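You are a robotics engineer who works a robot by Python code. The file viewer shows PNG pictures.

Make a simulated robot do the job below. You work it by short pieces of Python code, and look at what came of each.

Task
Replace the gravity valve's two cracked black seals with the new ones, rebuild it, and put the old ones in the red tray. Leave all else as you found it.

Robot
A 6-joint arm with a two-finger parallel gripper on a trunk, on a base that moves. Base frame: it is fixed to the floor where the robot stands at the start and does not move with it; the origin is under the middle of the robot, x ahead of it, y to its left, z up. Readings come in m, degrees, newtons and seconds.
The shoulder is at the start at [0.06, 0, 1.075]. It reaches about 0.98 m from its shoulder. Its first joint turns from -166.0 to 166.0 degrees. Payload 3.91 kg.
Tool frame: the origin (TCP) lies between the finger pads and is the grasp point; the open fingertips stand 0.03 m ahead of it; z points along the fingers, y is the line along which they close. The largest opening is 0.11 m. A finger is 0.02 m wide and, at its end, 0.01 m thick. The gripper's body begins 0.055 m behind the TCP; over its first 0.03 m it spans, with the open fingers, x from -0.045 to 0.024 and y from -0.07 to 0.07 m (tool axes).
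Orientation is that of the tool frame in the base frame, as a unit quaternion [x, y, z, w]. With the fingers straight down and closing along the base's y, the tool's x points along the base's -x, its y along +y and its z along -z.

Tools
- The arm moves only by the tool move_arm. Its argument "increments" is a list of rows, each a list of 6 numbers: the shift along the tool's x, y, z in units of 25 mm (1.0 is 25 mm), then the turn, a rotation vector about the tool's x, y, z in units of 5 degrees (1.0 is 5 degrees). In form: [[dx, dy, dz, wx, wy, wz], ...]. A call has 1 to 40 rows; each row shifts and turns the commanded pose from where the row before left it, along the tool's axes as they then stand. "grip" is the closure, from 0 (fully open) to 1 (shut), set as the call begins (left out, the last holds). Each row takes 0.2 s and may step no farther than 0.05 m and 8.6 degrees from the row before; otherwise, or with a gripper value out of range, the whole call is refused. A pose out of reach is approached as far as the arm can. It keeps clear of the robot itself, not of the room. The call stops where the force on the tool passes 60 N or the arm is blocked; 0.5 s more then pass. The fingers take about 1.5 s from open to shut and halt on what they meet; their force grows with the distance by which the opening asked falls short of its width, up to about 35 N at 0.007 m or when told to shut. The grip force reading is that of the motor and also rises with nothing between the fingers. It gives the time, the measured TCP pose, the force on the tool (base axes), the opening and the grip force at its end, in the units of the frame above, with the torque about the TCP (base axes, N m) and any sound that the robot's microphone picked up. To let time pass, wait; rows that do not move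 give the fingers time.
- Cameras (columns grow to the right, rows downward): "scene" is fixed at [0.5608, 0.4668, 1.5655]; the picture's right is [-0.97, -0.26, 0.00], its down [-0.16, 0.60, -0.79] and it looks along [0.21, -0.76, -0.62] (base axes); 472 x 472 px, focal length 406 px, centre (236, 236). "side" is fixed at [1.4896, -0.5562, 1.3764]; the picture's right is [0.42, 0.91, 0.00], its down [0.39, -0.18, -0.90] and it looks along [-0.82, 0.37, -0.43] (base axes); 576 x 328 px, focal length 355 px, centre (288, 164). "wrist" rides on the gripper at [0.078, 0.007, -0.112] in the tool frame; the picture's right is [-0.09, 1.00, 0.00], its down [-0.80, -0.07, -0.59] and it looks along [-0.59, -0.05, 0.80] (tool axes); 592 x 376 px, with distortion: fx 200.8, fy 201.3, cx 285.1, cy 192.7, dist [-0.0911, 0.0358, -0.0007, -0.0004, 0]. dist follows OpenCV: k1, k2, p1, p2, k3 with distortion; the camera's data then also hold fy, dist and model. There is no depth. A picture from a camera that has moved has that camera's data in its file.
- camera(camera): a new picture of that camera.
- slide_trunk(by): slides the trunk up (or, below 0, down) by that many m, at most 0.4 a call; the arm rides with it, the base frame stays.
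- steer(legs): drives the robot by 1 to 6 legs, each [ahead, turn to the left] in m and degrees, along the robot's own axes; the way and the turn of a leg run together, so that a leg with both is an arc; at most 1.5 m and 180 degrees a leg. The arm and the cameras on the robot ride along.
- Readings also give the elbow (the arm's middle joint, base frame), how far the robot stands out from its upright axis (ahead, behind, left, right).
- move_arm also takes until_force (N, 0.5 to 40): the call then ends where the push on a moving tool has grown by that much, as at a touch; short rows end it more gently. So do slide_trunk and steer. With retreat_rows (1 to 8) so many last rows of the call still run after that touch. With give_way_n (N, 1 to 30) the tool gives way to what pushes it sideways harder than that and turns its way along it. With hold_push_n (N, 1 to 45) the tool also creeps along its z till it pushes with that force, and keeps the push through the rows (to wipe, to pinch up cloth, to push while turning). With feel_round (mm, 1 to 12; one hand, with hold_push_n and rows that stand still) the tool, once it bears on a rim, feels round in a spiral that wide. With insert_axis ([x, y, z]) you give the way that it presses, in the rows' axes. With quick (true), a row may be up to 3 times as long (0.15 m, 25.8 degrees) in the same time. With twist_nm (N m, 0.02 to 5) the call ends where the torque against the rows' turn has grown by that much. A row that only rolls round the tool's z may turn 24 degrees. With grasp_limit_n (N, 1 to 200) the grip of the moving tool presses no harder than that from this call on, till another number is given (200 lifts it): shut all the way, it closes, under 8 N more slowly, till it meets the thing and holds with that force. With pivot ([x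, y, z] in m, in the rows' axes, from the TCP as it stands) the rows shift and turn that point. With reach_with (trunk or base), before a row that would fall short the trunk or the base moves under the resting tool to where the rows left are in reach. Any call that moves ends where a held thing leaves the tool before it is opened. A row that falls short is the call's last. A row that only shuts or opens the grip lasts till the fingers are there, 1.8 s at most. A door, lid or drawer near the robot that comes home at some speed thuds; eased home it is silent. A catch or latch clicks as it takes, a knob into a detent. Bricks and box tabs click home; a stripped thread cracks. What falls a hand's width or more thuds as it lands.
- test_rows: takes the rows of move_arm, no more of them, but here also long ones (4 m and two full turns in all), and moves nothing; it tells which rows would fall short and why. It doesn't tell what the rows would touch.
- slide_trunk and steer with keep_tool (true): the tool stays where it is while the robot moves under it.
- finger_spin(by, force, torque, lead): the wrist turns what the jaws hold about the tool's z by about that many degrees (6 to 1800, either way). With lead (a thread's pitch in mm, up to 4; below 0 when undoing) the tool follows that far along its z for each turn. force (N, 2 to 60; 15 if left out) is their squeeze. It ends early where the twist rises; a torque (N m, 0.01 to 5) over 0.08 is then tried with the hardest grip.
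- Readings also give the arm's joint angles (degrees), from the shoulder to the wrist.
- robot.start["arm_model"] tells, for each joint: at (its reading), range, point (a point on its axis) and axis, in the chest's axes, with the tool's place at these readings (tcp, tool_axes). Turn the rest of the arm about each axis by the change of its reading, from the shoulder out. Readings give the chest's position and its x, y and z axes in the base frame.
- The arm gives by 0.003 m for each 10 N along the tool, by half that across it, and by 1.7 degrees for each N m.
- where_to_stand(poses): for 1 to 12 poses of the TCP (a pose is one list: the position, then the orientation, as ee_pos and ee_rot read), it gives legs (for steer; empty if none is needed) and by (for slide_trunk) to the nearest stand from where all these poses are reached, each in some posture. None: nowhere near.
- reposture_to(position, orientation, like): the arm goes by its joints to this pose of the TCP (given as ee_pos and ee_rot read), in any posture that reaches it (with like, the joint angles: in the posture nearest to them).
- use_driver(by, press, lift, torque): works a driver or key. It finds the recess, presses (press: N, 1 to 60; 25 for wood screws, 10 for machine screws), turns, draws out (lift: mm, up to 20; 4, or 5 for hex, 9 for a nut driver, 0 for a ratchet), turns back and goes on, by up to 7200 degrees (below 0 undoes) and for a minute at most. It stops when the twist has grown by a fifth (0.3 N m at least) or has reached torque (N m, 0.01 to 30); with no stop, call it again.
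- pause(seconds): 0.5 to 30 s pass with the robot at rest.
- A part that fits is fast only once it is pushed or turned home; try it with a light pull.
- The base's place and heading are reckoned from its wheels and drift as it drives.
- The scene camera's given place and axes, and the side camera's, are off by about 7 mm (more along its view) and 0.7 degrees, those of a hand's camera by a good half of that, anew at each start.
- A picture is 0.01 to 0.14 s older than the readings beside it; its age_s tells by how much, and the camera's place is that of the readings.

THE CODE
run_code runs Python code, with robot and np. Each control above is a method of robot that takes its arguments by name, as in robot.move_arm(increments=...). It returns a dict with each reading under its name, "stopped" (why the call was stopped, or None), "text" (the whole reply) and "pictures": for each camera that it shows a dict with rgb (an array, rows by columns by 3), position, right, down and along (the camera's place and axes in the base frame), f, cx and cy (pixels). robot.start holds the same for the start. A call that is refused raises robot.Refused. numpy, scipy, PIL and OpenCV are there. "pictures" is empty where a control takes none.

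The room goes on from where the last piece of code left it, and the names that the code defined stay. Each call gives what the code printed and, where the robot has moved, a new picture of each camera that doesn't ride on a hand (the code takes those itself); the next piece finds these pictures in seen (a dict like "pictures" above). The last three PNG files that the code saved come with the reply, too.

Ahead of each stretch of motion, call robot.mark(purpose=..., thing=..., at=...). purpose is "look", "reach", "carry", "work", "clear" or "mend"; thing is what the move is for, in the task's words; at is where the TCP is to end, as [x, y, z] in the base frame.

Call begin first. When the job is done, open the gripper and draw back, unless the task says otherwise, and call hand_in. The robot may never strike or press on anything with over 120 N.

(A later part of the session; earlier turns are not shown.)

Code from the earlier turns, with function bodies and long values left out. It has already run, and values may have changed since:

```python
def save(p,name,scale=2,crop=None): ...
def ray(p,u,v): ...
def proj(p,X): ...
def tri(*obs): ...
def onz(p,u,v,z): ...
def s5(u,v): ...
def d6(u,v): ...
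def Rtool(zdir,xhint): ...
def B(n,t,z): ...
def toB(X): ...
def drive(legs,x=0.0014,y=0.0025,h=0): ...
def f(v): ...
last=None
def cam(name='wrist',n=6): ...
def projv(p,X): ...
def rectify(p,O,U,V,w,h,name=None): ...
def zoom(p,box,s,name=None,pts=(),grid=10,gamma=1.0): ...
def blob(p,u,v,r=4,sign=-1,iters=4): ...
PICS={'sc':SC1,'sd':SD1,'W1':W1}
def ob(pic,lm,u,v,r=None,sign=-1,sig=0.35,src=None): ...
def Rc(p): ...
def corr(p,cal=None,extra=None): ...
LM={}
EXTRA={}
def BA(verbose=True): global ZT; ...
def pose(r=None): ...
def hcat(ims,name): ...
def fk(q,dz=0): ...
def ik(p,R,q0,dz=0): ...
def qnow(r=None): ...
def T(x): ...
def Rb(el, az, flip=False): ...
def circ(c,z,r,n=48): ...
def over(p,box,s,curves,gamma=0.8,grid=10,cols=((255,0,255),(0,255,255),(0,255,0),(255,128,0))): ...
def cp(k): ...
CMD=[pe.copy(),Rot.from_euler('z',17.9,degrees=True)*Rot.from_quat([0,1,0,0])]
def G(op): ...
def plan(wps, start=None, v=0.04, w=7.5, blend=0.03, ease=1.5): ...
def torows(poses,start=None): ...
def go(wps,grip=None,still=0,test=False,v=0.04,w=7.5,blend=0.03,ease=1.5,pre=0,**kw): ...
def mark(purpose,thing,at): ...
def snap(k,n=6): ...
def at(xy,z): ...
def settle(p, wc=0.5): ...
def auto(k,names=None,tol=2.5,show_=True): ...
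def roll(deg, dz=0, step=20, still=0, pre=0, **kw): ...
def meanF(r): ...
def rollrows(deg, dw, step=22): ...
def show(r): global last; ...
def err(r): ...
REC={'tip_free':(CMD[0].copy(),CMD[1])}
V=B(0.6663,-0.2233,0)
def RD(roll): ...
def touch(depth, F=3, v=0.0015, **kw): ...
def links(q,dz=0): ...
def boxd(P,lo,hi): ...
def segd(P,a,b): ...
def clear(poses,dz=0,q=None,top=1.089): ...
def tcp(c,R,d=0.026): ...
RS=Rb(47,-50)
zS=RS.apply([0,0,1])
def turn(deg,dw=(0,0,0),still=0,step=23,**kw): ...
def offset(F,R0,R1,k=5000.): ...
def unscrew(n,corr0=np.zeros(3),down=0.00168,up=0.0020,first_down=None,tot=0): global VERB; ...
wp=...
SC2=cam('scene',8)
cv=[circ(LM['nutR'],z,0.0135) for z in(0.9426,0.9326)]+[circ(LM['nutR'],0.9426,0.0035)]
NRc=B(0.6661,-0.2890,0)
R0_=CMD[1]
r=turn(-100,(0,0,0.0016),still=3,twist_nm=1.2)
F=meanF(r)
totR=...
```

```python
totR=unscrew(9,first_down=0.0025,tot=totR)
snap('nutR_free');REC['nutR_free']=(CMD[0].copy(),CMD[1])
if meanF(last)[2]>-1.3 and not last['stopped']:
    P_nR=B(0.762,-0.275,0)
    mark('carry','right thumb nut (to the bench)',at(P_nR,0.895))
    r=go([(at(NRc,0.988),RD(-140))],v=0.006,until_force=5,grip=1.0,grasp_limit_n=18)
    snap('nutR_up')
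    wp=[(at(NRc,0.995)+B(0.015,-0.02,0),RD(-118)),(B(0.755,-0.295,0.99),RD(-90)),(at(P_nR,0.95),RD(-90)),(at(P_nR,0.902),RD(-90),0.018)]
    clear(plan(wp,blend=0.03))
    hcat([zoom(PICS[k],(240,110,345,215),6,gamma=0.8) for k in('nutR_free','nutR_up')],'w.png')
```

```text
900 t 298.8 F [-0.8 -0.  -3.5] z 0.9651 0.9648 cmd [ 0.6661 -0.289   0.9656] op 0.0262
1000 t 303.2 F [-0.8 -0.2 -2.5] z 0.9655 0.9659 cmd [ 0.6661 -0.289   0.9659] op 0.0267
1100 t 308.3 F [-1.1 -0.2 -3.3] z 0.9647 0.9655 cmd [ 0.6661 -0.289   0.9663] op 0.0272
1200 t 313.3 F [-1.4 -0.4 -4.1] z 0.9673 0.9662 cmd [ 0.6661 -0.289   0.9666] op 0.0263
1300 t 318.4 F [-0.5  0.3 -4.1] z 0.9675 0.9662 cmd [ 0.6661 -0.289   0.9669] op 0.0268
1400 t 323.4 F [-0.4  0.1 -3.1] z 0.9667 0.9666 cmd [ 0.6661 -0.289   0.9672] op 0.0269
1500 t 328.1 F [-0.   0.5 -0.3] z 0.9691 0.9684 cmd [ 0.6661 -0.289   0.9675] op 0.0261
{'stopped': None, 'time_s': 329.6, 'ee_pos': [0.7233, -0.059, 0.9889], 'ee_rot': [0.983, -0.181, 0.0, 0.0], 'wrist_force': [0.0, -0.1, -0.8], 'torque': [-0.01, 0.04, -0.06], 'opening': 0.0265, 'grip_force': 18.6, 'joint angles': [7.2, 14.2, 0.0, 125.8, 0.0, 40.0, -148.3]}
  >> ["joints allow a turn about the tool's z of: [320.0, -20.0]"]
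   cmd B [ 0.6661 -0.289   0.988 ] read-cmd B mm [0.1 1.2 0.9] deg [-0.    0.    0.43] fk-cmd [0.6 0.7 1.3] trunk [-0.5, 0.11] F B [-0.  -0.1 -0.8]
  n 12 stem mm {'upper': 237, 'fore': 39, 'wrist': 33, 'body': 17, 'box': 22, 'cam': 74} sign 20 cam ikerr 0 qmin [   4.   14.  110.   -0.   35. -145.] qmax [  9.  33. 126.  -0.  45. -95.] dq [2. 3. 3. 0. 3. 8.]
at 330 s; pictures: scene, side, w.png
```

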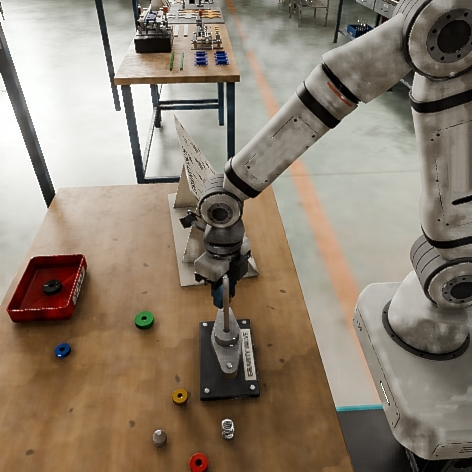

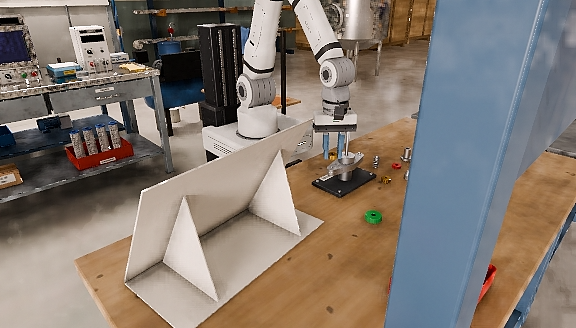

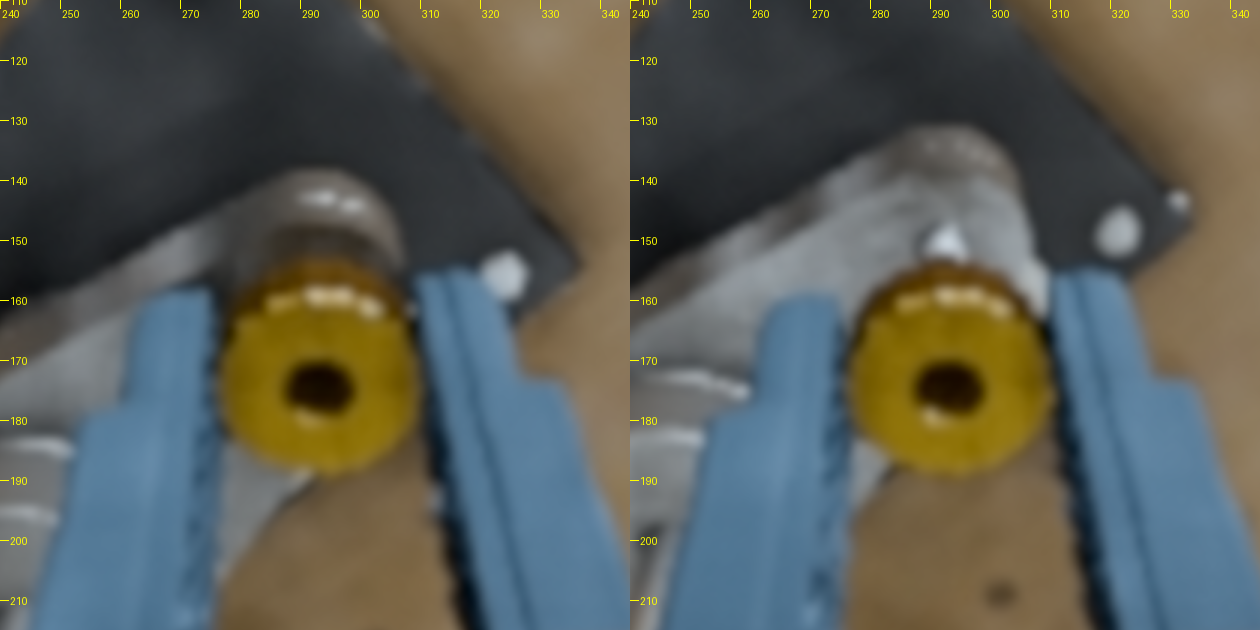

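```python
P_nR=B(0.765,-0.25,0)
wp=[(B(0.735,-0.283,0.99),RD(-135)),(at(P_nR,0.96),RD(-112)),(at(P_nR,0.902),RD(-112),0.018)]
clear(plan(wp,blend=0.03))
mark('carry','right thumb nut (to the bench)',at(P_nR,0.895))
go(wp,blend=0.03)
snap('nutR_pre')
r=touch(0.014,F=2.5)
REC['nutR_bench']=(CMD[0].copy(),CMD[1]);snap('nutR_bench')
mark('clear','right thumb nut',at(P_nR,0.94))
VERB=False;go([],grip=G(0.037),still=1);VERB=True
snap('nutR_rel')
for k in('nutR_on','nutR_free','nutR_up','nutR_pre','nutR_bench','nutR_rel'): print(k,blob(PICS[k],293,174,7,-1))
hcat([zoom(PICS[k],(260,135,325,200),7,gamma=0.8) for k in('nutR_up','nutR_bench','nutR_rel')],'w.png')
```

```text
n 9 stem mm {'upper': 236, 'fore': 36, 'wrist': 30, 'body': 23, 'box': 14, 'cam': 77} sign 47 cam ikerr 0 qmin [   1.   16.  111.   -0.   35. -146.] qmax [   7.   33.  123.   -0.   44. -114.] dq [2. 4. 5. 0. 2. 8.]
{'stopped': None, 'time_s': 331.8, 'ee_pos': [0.8045, 0.0089, 0.9031], 'ee_rot': [0.91, -0.416, 0.0, 0.002], 'wrist_force': [-0.1, -0.1, -0.1], 'torque': [0.03, 0.01, 0.01], 'opening': 0.0265, 'grip_force': 18.0, 'joint angles': [1.0, 33.4, 0.0, 111.2, -0.3, 35.5, -113.7]}
  >> ["joints allow a turn about the tool's z of: [280.0, -60.0]"]
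   cmd B [ 0.765 -0.25   0.902] read-cmd B mm [-0.1  0.5  1.1] deg [-0.17  0.16  0.17] fk-cmd [0.3 1.6 1.5] trunk [-0.5, 0.11] F B [-0.1 -0.1 -0.1]
{'stopped': "stopped in row 9: the force on the tool changed by as much as was asked; the commanded pose now lies on the row's line, as far along as the tool got", 'time_s': 334.1, 'ee_pos': [0.8054, 0.0101, 0.895], 'ee_rot': [0.91, -0.416, 0.001, 0.001], 'wrist_force': [-0.3, 0.3, 1.1], 'torque': [0.0, 0.02, -0.01], 'opening': 0.0265, 'grip_force': 18.2, 'joint angles': [1.1, 34.4, 0.0, 111.3, -0.3, 34.4, -113.8]}
  >> ["joints allow a turn about the tool's z of: [280.0, -60.0]", "stopped in row 9: the force on the tool changed by as much as was asked; the commanded pose now lies on the row's line, as far along as the tool got"]
   cmd B [ 0.765 -0.25   0.888] read-cmd B mm [1.1 1.3 7. ] deg [-0.16 -0.    0.17] fk-cmd [0.3 0.8 6.3] trunk [-0.5, 0.11] F B [-0.2  0.4  1.1]
   !! STOPPED: CMD reset to reading
   touch at z 0.8946
nutR_on (292.9670108285067, 174.41689010028594, 20.77777777777778)
nutR_free (293.2703649814538, 174.38920425435992, 63.05555555555555)
nutR_up (293.2023151337207, 174.3286995848906, 64.38888888888889)
nutR_pre (293.22512203373446, 173.6979282457751, 19.611111111111114)
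nutR_bench (293.1452815985766, 173.87715276352108, 25.33333333333333)
nutR_rel (292.8479967913337, 174.45838668845028, 37.833333333333336)
at 335 s; pictures: scene, side, w.png
```

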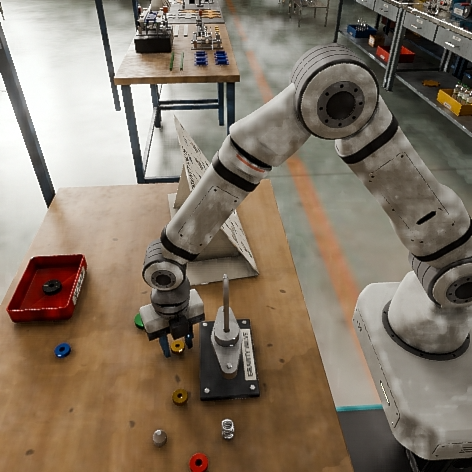

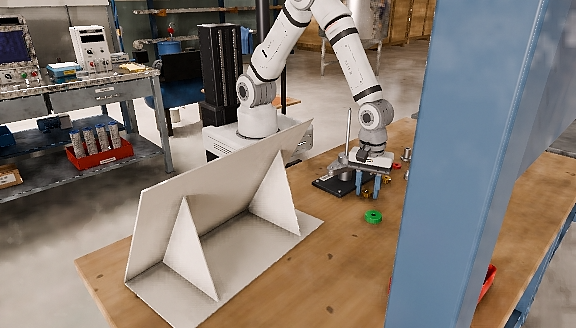

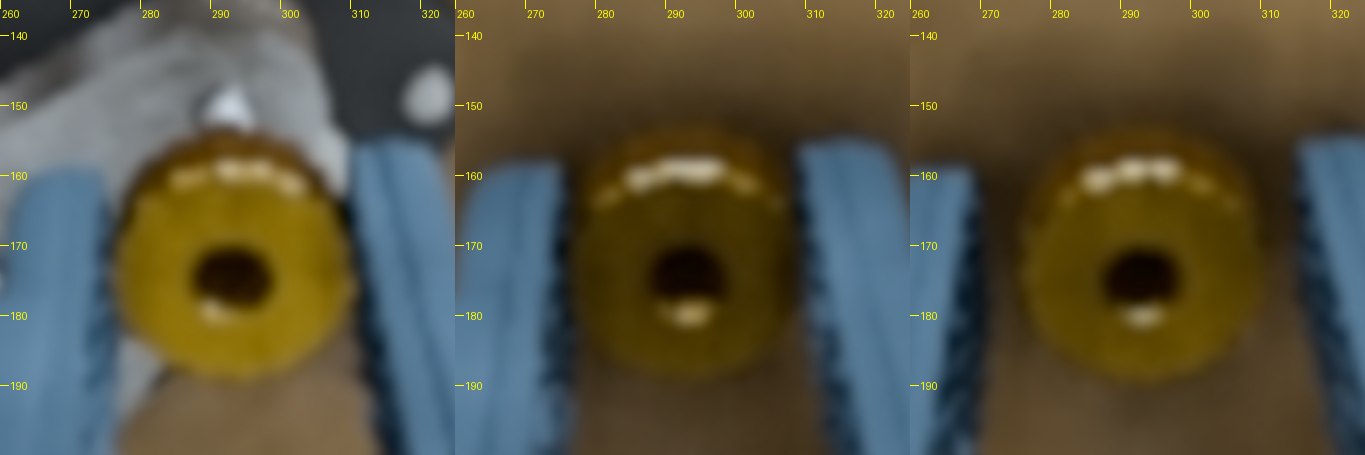

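```python
g_bon=tcp(at(V,0.9462),RS,0.02)
mark('reach','bonnet',g_bon)
wp=[(at(P_nR,0.94),RD(-112),0.025),(B(0.77,-0.21,1.05),RD(-70)),(B(0.70,-0.09,1.07),RD(15)),(g_bon-0.10*zS,RS),(g_bon-0.045*zS,RS,0.02)]
clear(plan(wp,blend=0.04,w=8.2));go(wp,blend=0.04,w=8.2,test=True)
```

```text
n 27 stem mm {'upper': 236, 'fore': 36, 'wrist': 55, 'body': 21, 'box': 46, 'cam': 59} sign 85 cam ikerr 0 qmin [ -34.    4.  106.  -73.   36. -114.] qmax [  1.  33. 142.  -0.  55. 141.] dq [ 3.  3.  5. 12.  4. 17.]
27 every row is in reach
at 335 s; pictures: scene, side
```

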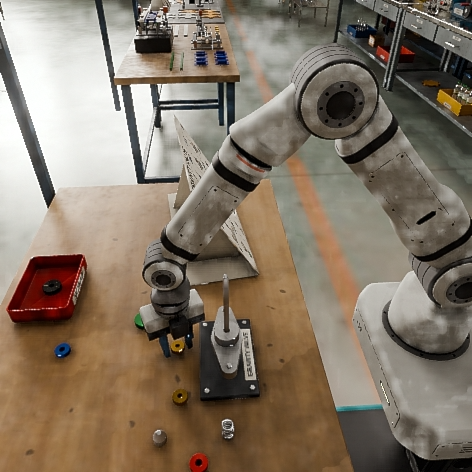

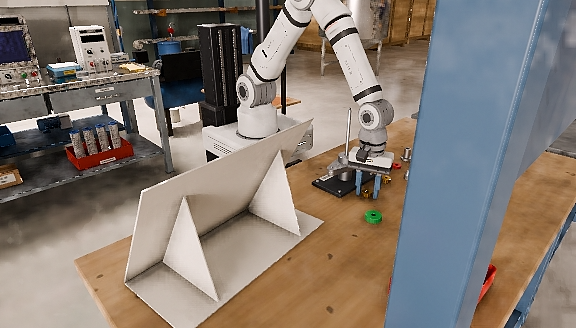

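```python
go(wp,blend=0.04,w=8.2,grip=G(0.060))
snap('W18');settle(PICS['W18'])
cv=[circ(V,z,r) for z,r in [(0.947,0.023),(0.929,0.023),(0.947,0.005)]]+[circ(LM[n],z,0.004) for n in('nutL','nutR') for z in(0.929,0.935)]
over(cp('W18'),(210,30,410,210),6,cv).save('w.png')
```

```text
{'stopped': None, 'time_s': 340.7, 'ee_pos': [0.6646, 0.0254, 0.9932], 'ee_rot': [0.247, 0.897, -0.099, 0.353], 'wrist_force': [0.1, -0.8, 0.3], 'torque': [-0.01, -0.01, -0.04], 'opening': 0.0594, 'grip_force': 0.1, 'joint angles': [-29.2, 11.8, 0.0, 142.0, -73.7, 44.1, 141.6]}
  >> ["joints allow a turn about the tool's z of: [30.0, -310.0]"]
   cmd B [ 0.6378 -0.1893  0.9937] read-cmd B mm [-0.1  0.3 -0.5] deg [-0.13  0.13  0.44] fk-cmd [-0.   0.7  0. ] trunk [-0.5, 0.11] F B [-0.2 -0.8  0.3]
   cam-cmd mm [-1.2 -0.6  0.5] [-0.22  0.1   0.53]
at 341 s; pictures: scene, side, w.png
```

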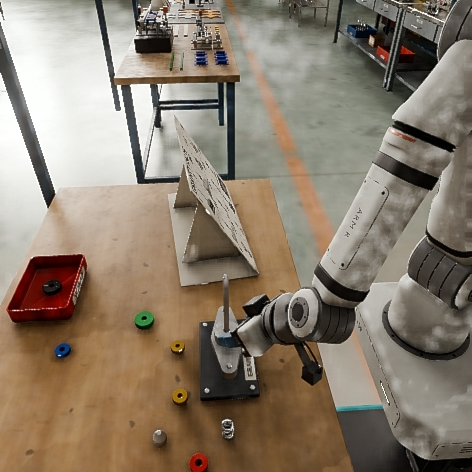

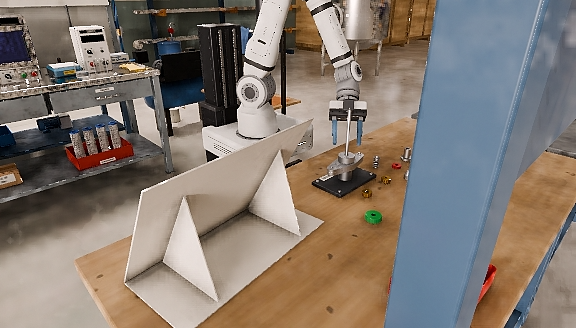

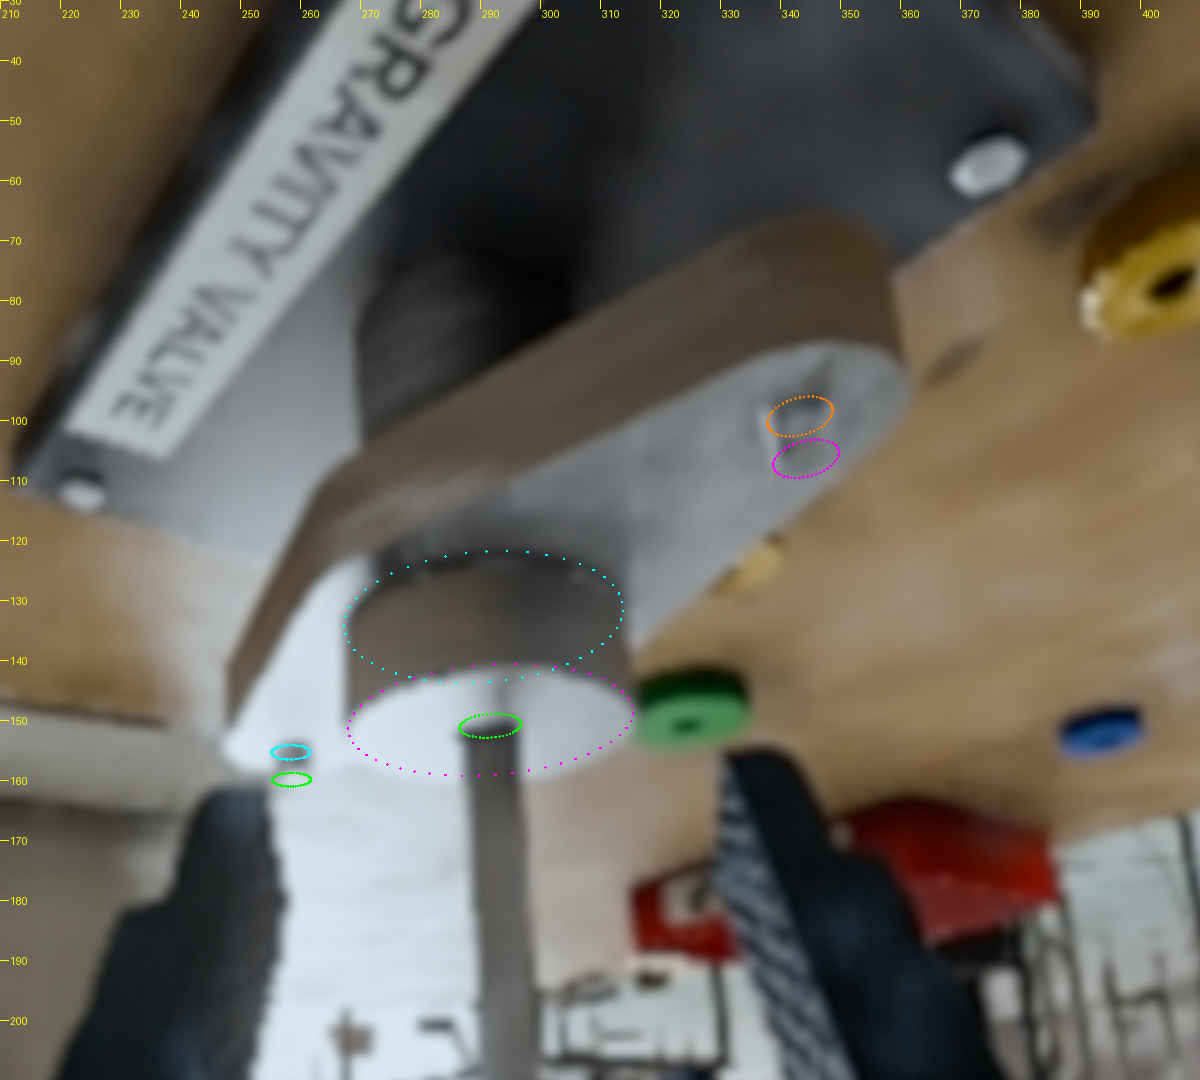

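```python
go([(g_bon,RS)],v=0.012)
r=go([],grip=1.0,still=3,grasp_limit_n=30)
REC['bon_on']=(CMD[0].copy(),CMD[1]);snap('bon_on');settle(PICS['bon_on']);SDb0=cam('side',10);SCb0=cam('scene',10)
P_bon=B(0.585,-0.02,0)
mark('carry','bonnet (off the stem, to the bench)',tcp(at(P_bon,0.886),RS,0.02))
r=go([(g_bon+[0,0,0.035],RS)],v=0.003,until_force=15,still=2)
snap('bon_up1');settle(PICS['bon_up1']);SD2=cam('side',10)
hcat([zoom(PICS[k],(220,70,390,200),4,gamma=0.7) for k in('bon_on','bon_up1')],'w.png')
zoom(SD2,(315,120,380,190),12,'d.png',gamma=0.8)
```

```text
{'stopped': None, 'time_s': 342.3, 'ee_pos': [0.691, 0.0086, 0.9596], 'ee_rot': [0.247, 0.897, -0.099, 0.353], 'wrist_force': [0.8, 0.7, -0.2], 'torque': [0.02, 0.01, -0.01], 'opening': 0.0594, 'grip_force': 0.0, 'joint angles': [-23.7, 18.1, 0.0, 141.6, -84.5, 40.9, 149.5]}
  >> ["joints allow a turn about the tool's z of: [20.0, -320.0]"]
   cmd B [ 0.6575 -0.2129  0.9608] read-cmd B mm [-0.3 -0.5 -1.2] deg [-0.13  0.13  0.44] fk-cmd [ 0.4 -0.2 -1.1] trunk [-0.5, 0.11] F B [ 1.   0.4 -0.2]
{'stopped': None, 'time_s': 343.7, 'ee_pos': [0.6909, 0.0086, 0.9601], 'ee_rot': [0.247, 0.897, -0.099, 0.353], 'wrist_force': [-0.4, -0.6, 1.6], 'torque': [0.16, -0.07, 0.09], 'opening': 0.0468, 'grip_force': 27.8, 'joint angles': [-23.8, 18.1, 0.0, 141.6, -84.3, 40.9, 149.3]}
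  >> ['mean force: [-0.35, -0.3, 0.29]', "joints allow a turn about the tool's z of: [20.0, -320.0]"]
   cmd B [ 0.6575 -0.2129  0.9608] read-cmd B mm [-0.3 -0.5 -0.7] deg [-0.13  0.13  0.44] fk-cmd [-0.   0.3 -1.3] trunk [-0.5, 0.11] F B [-0.6 -0.4  1.6]
   cam-cmd mm [-0.   0.4 -1. ] [-0.22  0.09  0.44]
{'stopped': None, 'time_s': 347.1, 'ee_pos': [0.6909, 0.0115, 0.9953], 'ee_rot': [0.247, 0.898, -0.098, 0.352], 'wrist_force': [0.3, -0.1, -5.3], 'torque': [0.02, 0.09, -0.06], 'opening': 0.0468, 'grip_force': 27.9, 'joint angles': [-23.8, 12.3, 0.0, 140.6, -76.6, 41.9, 139.1]}
  >> ['mean force: [-0.5, -0.11, -6.21]', "joints allow a turn about the tool's z of: [30.0, -310.0]"]
   cmd B [ 0.6575 -0.2129  0.9958] read-cmd B mm [ 0.6  2.2 -0.5] deg [0.04 0.19 0.49] fk-cmd [ 0.1  0.8 -0.6] trunk [-0.5, 0.11] F B [ 0.3 -0.2 -5.3]
   cam-cmd mm [ 0.4 -0.6 -0.7] [-0.1   0.25  0.31]
at 347 s; pictures: scene, side, w.png, d.png
```

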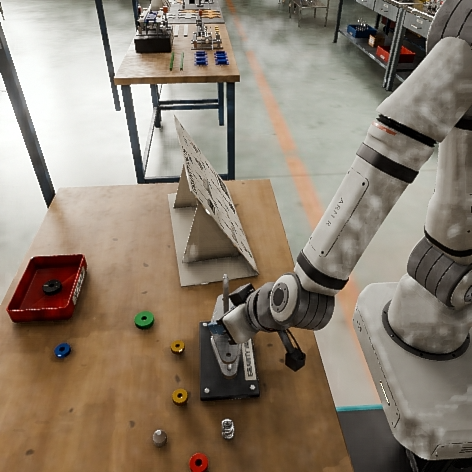

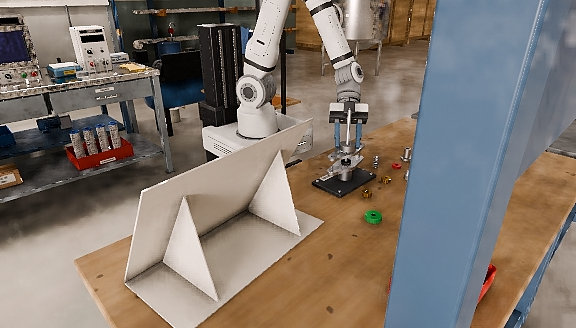

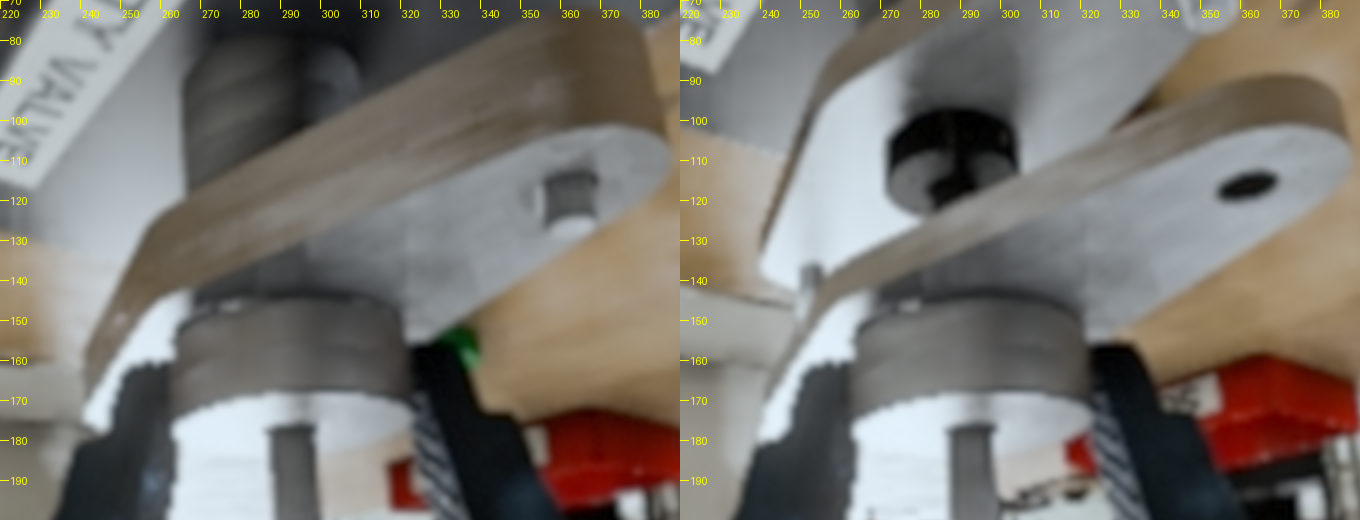

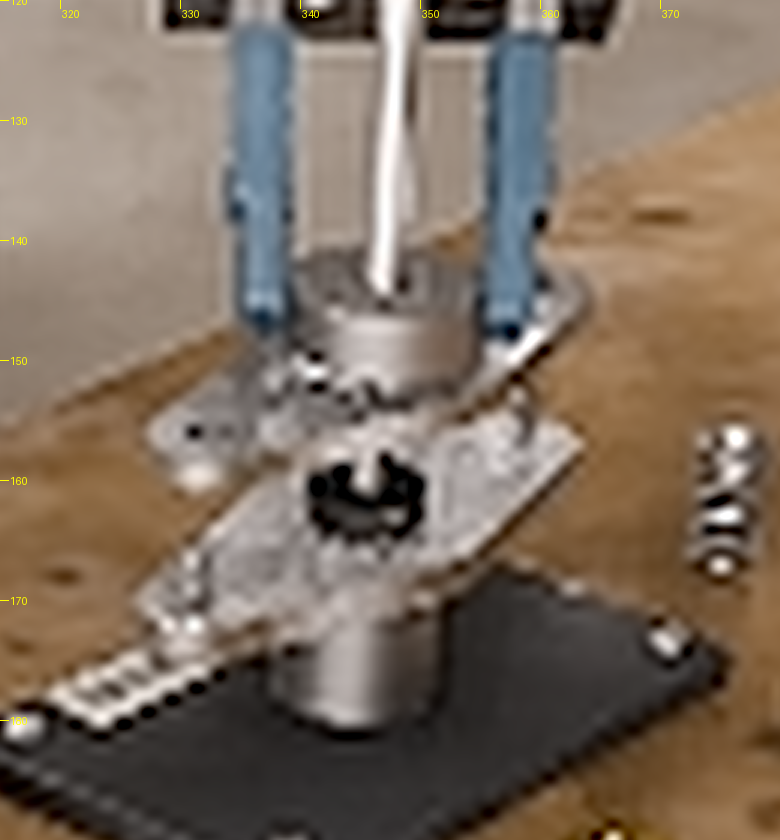

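```python
r=go([(g_bon+[0,0,0.184],RS)],v=0.006,until_force=8)
snap('bon_up');settle(PICS['bon_up']);SDb1=cam('side',10);SCb1=cam('scene',10);REC['bon_up']=(CMD[0].copy(),CMD[1])
pl=tcp(at(P_bon,0.8846),RS,0.02)
wp=[(at(pl,1.148),RS),(pl+[0,0,0.05],RS),(pl+[0,0,0.007],RS,0.016)]
clear(plan(wp,blend=0.06,v=0.03));go(wp,blend=0.06,v=0.03,test=True)
hcat([zoom(PICS['bon_up'],(220,70,400,200),4.5,gamma=0.7),zoom(SDb1,(320,75,380,175),7)],'w.png')
```

```text
{'stopped': None, 'time_s': 353.7, 'ee_pos': [0.6899, 0.0102, 1.1447], 'ee_rot': [0.247, 0.898, -0.098, 0.352], 'wrist_force': [-0.3, -0.5, -5.1], 'torque': [0.06, 0.05, 0.02], 'opening': 0.0468, 'grip_force': 27.5, 'joint angles': [-23.8, -5.6, 0.0, 130.7, -53.3, 54.2, 105.1]}
  >> ["joints allow a turn about the tool's z of: [60.0, -270.0]"]
   cmd B [ 0.6575 -0.2129  1.1448] read-cmd B mm [-0.8  1.3 -0.1] deg [0.04 0.19 0.49] fk-cmd [-1.3  0.  -0.2] trunk [-0.5, 0.11] F B [-0.4 -0.4 -5.1]
   cam-cmd mm [-1.4  0.6 -2.2] [-0.05  0.29  0.49]
  n 18 stem mm {'upper': 302, 'fore': 203, 'wrist': 152, 'body': 106, 'box': 119, 'cam': 152} sign 256 body ikerr 0 qmin [-57.  -5. 122. -57.  51. 107.] qmax [-26.  32. 130. -44.  73. 157.] dq [5. 4. 2. 2. 4. 4.]
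18 every row is in reach
at 354 s; pictures: scene, side, w.png
```

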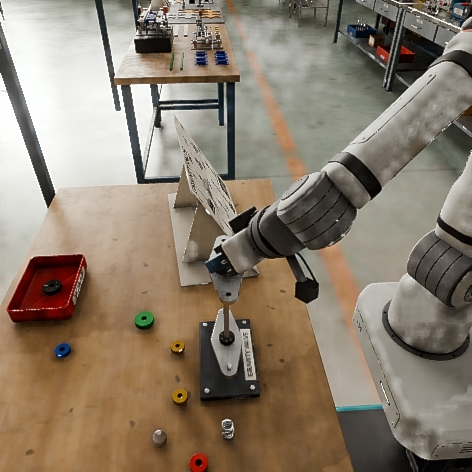

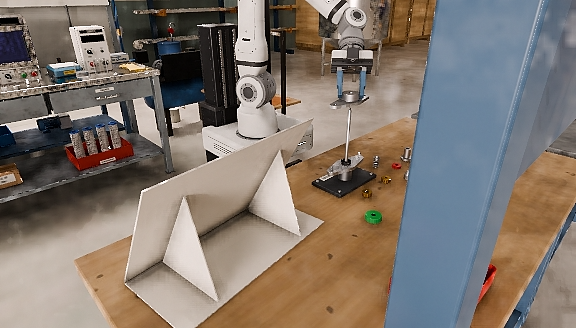

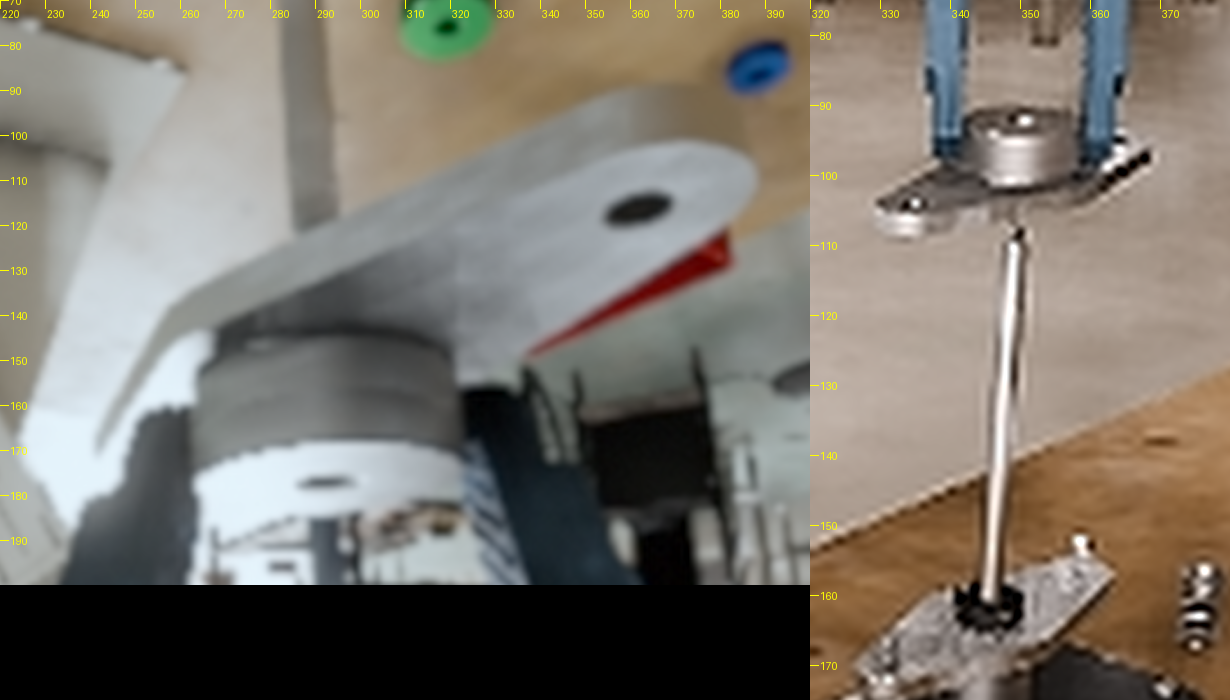

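```python
go(wp,blend=0.06,v=0.03)
r=touch(0.014,F=8,v=0.0015)
snap('bon_bench');settle(PICS['bon_bench'])
hcat([zoom(PICS[k],(220,70,400,200),4,gamma=0.7) for k in('bon_up','bon_bench')],'w.png')
```

```text
{'stopped': None, 'time_s': 357.8, 'ee_pos': [0.5477, 0.1759, 0.9041], 'ee_rot': [0.247, 0.898, -0.098, 0.352], 'wrist_force': [-0.7, 0.6, -6.5], 'torque': [0.03, 0.09, 0.04], 'opening': 0.0468, 'grip_force': 28.0, 'joint angles': [-57.6, 31.8, 0.0, 130.1, -57.7, 50.5, 157.1]}
  >> ["joints allow a turn about the tool's z of: [10.0, -330.0]"]
   cmd B [ 0.5762 -0.0096  0.9062] read-cmd B mm [-1.   0.6 -2.1] deg [0.04 0.19 0.49] fk-cmd [-1.8  0.1 -1.4] trunk [-0.5, 0.11] F B [-0.5  0.8 -6.5]
{'stopped': "stopped in row 7: the force on the tool changed by as much as was asked; the commanded pose now lies on the row's line, as far along as the tool got", 'time_s': 359.8, 'ee_pos': [0.5468, 0.1753, 0.8998], 'ee_rot': [0.246, 0.898, -0.099, 0.352], 'wrist_force': [0.1, 0.1, -6.4], 'torque': [0.07, 0.08, 0.0], 'opening': 0.0468, 'grip_force': 28.2, 'joint angles': [-57.6, 32.6, 0.0, 129.9, -58.0, 50.2, 157.6]}
  >> ["joints allow a turn about the tool's z of: [10.0, -330.0]", "stopped in row 7: the force on the tool changed by as much as was asked; the commanded pose now lies on the row's line, as far along as the tool got"]
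   cmd B [ 0.5762 -0.0096  0.8922] read-cmd B mm [-2.1  0.3  7.6] deg [-0.08  0.28  0.56] fk-cmd [-1.6  0.6  7.5] trunk [-0.5, 0.11] F B [ 0.1  0.1 -6.4]
   !! STOPPED: CMD reset to reading
   touch at z 0.8997
   cam-cmd mm [-1.5  0.7  0.3] [-0.17  0.26  0.41]
at 360 s; pictures: scene, side, w.png
```

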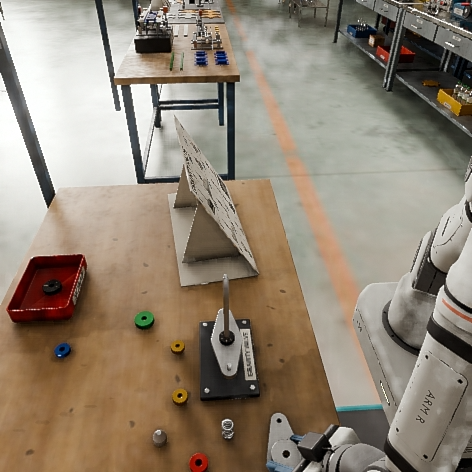

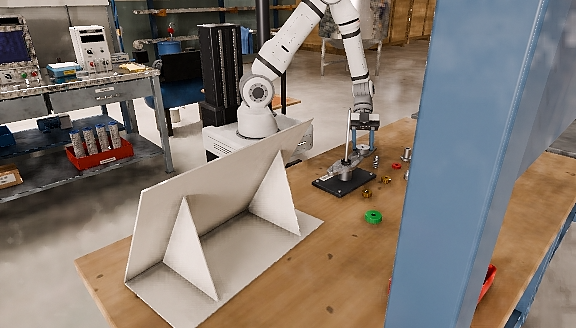

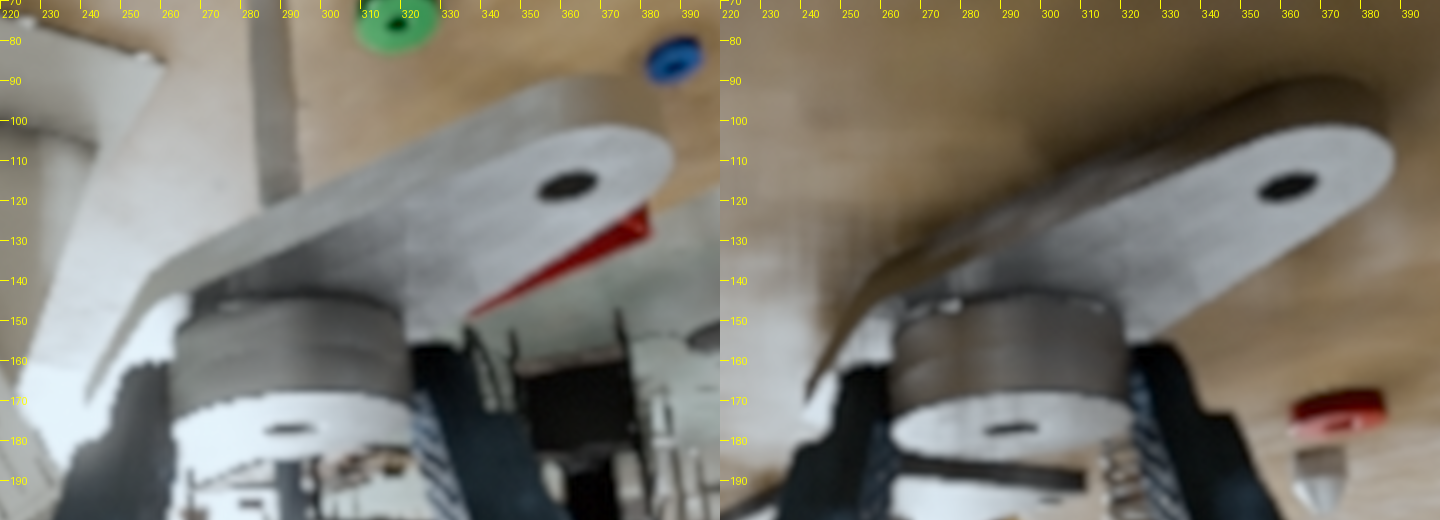

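```python
CMD[0]=at(CMD[0],0.9010)
r=go([(CMD[0]-[0,0,0.0016],RS)],still=3)
REC['bon_bench']=(CMD[0].copy(),CMD[1]);snap('bon_bench')
mark('clear','bonnet',CMD[0]-0.04*zS)
VERB=False;go([],grip=G(0.060),still=1);VERB=True
snap('bon_rel')
g_sm=tcp(at(V,0.9372),RS,0.02)
mark('reach','small cracked seal',g_sm)
wp=[(CMD[0]-0.03*zS+[0,0,0.02],RS,0.02),(g_sm-0.10*zS+[0,0,-0.01],RS),(g_sm-0.04*zS,RS,0.02)]
clear(plan(wp,blend=0.03))
go(wp,blend=0.03)
snap('W19');settle(PICS['W19'])
cv=[circ(V,z,r) for z,r in [(0.929,0.0155),(0.921,0.0155),(0.929,0.005)]]+[circ(LM[n],z,0.004) for n in('nutL','nutR') for z in(0.921,0.935)]
over(cp('W19'),(230,70,390,190),8,cv).save('w.png')
hcat([zoom(PICS[k],(220,70,400,200),4,gamma=0.7) for k in('bon_bench','bon_rel')],'w2.png')
```

```text
{'stopped': None, 'time_s': 360.6, 'ee_pos': [0.5463, 0.1752, 0.8996], 'ee_rot': [0.246, 0.897, -0.099, 0.354], 'wrist_force': [0.7, 0.6, -0.6], 'torque': [0.18, -0.1, 0.02], 'opening': 0.0468, 'grip_force': 27.5, 'joint angles': [-57.7, 32.7, 0.0, 129.9, -58.2, 50.4, 157.9]}
  >> ['mean force: [1.48, 0.22, 0.38]', "joints allow a turn about the tool's z of: [10.0, -330.0]"]
   cmd B [ 0.5762 -0.0096  0.8994] read-cmd B mm [-2.6  0.4  0.2] deg [-0.22  0.07  0.55] fk-cmd [-1.6  0.6  0.5] trunk [-0.5, 0.11] F B [ 0.9  0.3 -0.6]
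  n 11 stem mm {'upper': 303, 'fore': 121, 'wrist': 90, 'body': 54, 'box': 42, 'cam': 125} sign 240 body ikerr 0 qmin [-59.   9. 129. -76.  43. 140.] qmax [-28.  32. 142. -53.  54. 157.] dq [6. 4. 3. 4. 3. 4.]
{'stopped': None, 'time_s': 364.4, 'ee_pos': [0.6676, 0.024, 0.9795], 'ee_rot': [0.247, 0.898, -0.099, 0.351], 'wrist_force': [0.3, 0.7, -0.7], 'torque': [0.0, -0.03, 0.02], 'opening': 0.0598, 'grip_force': 0.2, 'joint angles': [-28.5, 14.1, 0.0, 142.1, -76.2, 43.1, 144.5]}
  >> ["joints allow a turn about the tool's z of: [20.0, -310.0]"]
   cmd B [ 0.64   -0.192   0.9811] read-cmd B mm [ 0.1  0.6 -1.6] deg [0.01 0.34 0.44] fk-cmd [ 0.3  0.9 -1. ] trunk [-0.5, 0.11] F B [ 0.5  0.6 -0.7]
   cam-cmd mm [-0.2  0.2 -1.1] [-0.14  0.43  0.46]
at 364 s; pictures: scene, side, w.png, w2.png
```

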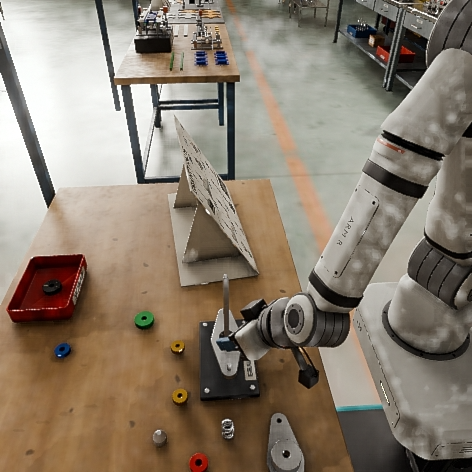

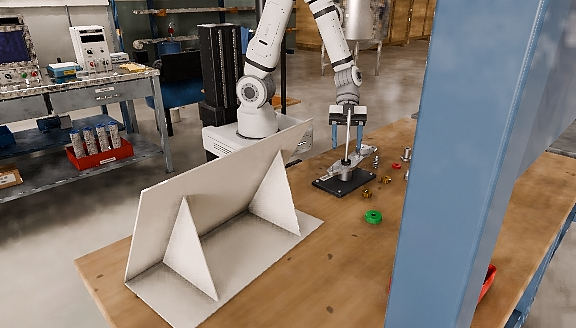

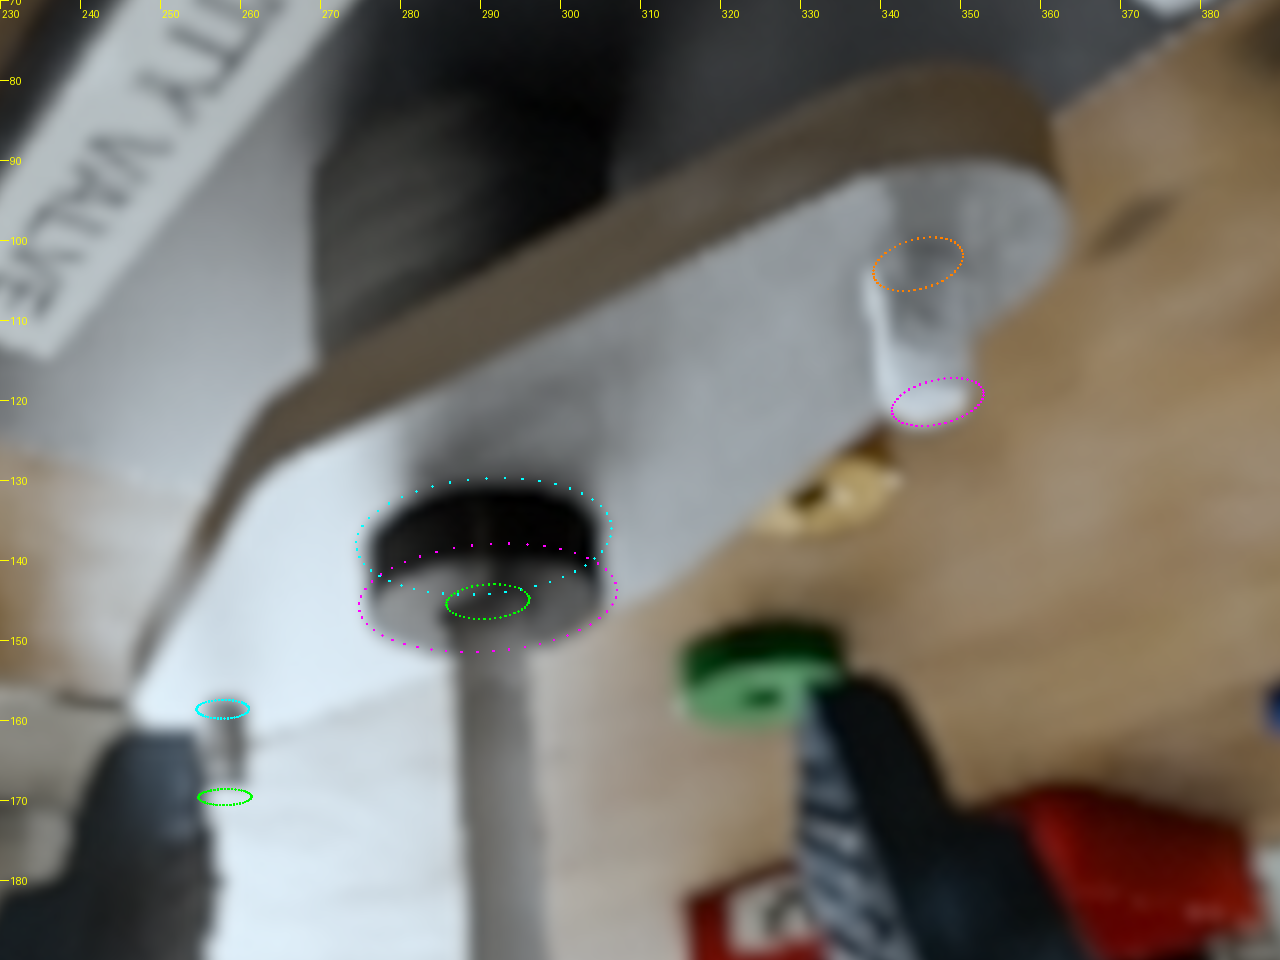

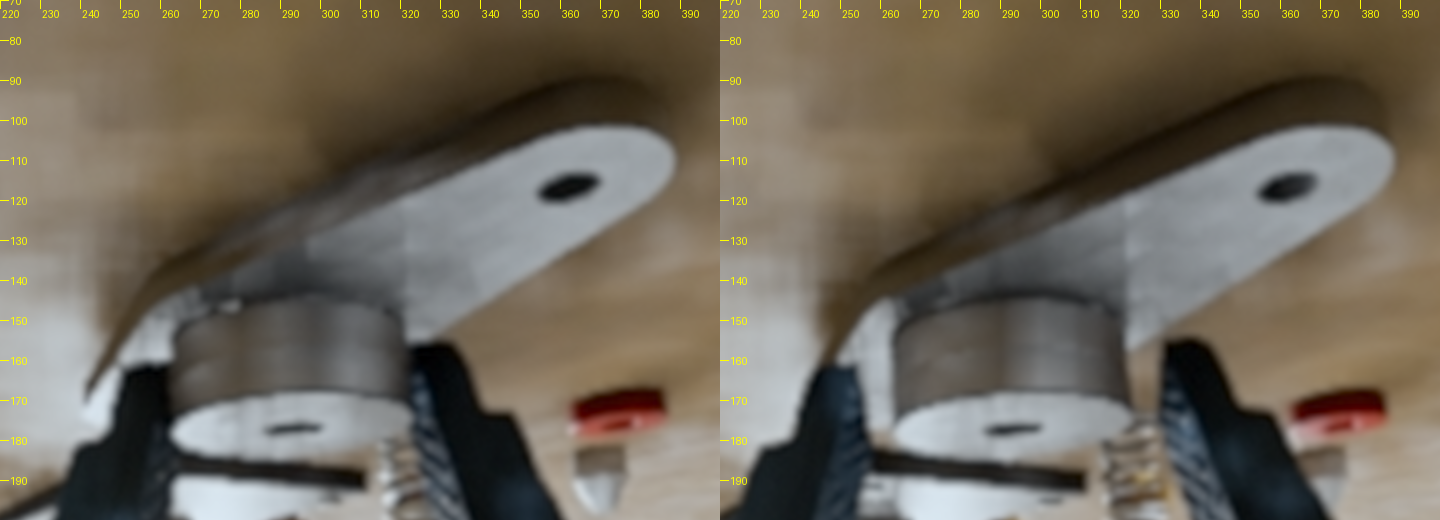

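```python
g_sm=tcp(at(V,0.9378),RS,0.02)
go([(g_sm+[0,0,0.004]-0.004*zS,RS,0.012),(g_sm,RS,0.004)],grip=G(0.043),blend=0.003)
r=go([],grip=1.0,still=3,grasp_limit_n=12)
REC['sm_on']=(CMD[0].copy(),CMD[1]);snap('sm_on');settle(PICS['sm_on'])
mark('carry','small cracked seal (off the stem)',g_sm+[0,0,0.18])
r=go([(g_sm+[0,0,0.178],RS)],v=0.006,until_force=6)
snap('sm_up');settle(PICS['sm_up']);SDs1=cam('side',10);SCs1=cam('scene',10);REC['sm_up']=(CMD[0].copy(),CMD[1])
hcat([zoom(PICS[k],(255,115,330,190),7,gamma=0.7) for k in('sm_on','sm_up')]+[zoom(SDs1,(335,85,365,120),15)],'w.png')
```

```text
{'stopped': None, 'time_s': 365.9, 'ee_pos': [0.6893, 0.0112, 0.9513], 'ee_rot': [0.247, 0.897, -0.098, 0.354], 'wrist_force': [0.8, -0.3, 0.3], 'torque': [0.01, -0.03, 0.01], 'opening': 0.0429, 'grip_force': 0.1, 'joint angles': [-24.0, 19.5, 0.0, 141.8, -86.2, 40.8, 152.1]}
  >> ["joints allow a turn about the tool's z of: [20.0, -320.0]"]
   cmd B [ 0.6575 -0.2129  0.9524] read-cmd B mm [-1.   2.5 -1.1] deg [-0.1  -0.02  0.49] fk-cmd [-0.4  1.5 -1.3] trunk [-0.5, 0.11] F B [ 0.7 -0.5  0.3]
{'stopped': None, 'time_s': 367.9, 'ee_pos': [0.6896, 0.0109, 0.9512], 'ee_rot': [0.247, 0.897, -0.098, 0.354], 'wrist_force': [-0.5, -0.7, 1.2], 'torque': [0.02, 0.03, 0.02], 'opening': 0.0287, 'grip_force': 10.3, 'joint angles': [-23.9, 19.5, 0.0, 141.7, -86.1, 40.8, 151.9]}
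  >> ['mean force: [-0.08, -0.16, 0.08]', "joints allow a turn about the tool's z of: [20.0, -320.0]"]
   cmd B [ 0.6575 -0.2129  0.9524] read-cmd B mm [-0.8  2.1 -1.2] deg [-0.1  -0.02  0.49] fk-cmd [ 0.2  1.  -1. ] trunk [-0.5, 0.11] F B [-0.7 -0.5  1.2]
   cam-cmd mm [-1.  -0.2 -1.6] [-0.2  -0.01  0.45]
{'stopped': None, 'time_s': 375.4, 'ee_pos': [0.6899, 0.0111, 1.1304], 'ee_rot': [0.247, 0.897, -0.097, 0.353], 'wrist_force': [0.2, -0.3, -0.3], 'torque': [0.01, -0.01, -0.02], 'opening': 0.0287, 'grip_force': 10.1, 'joint angles': [-24.0, -4.2, 0.0, 132.0, -55.1, 52.7, 108.2]}
  >> ["joints allow a turn about the tool's z of: [60.0, -280.0]"]
   cmd B [ 0.6575 -0.2129  1.1304] read-cmd B mm [-0.5  2.2 -0. ] deg [0.05 0.01 0.52] fk-cmd [-0.4  1.3 -0.6] trunk [-0.5, 0.11] F B [ 0.1 -0.3 -0.3]
   cam-cmd mm [-0.9  0.7 -0.6] [-0.08 -0.05  0.39]
at 375 s; pictures: scene, side, w.png
```

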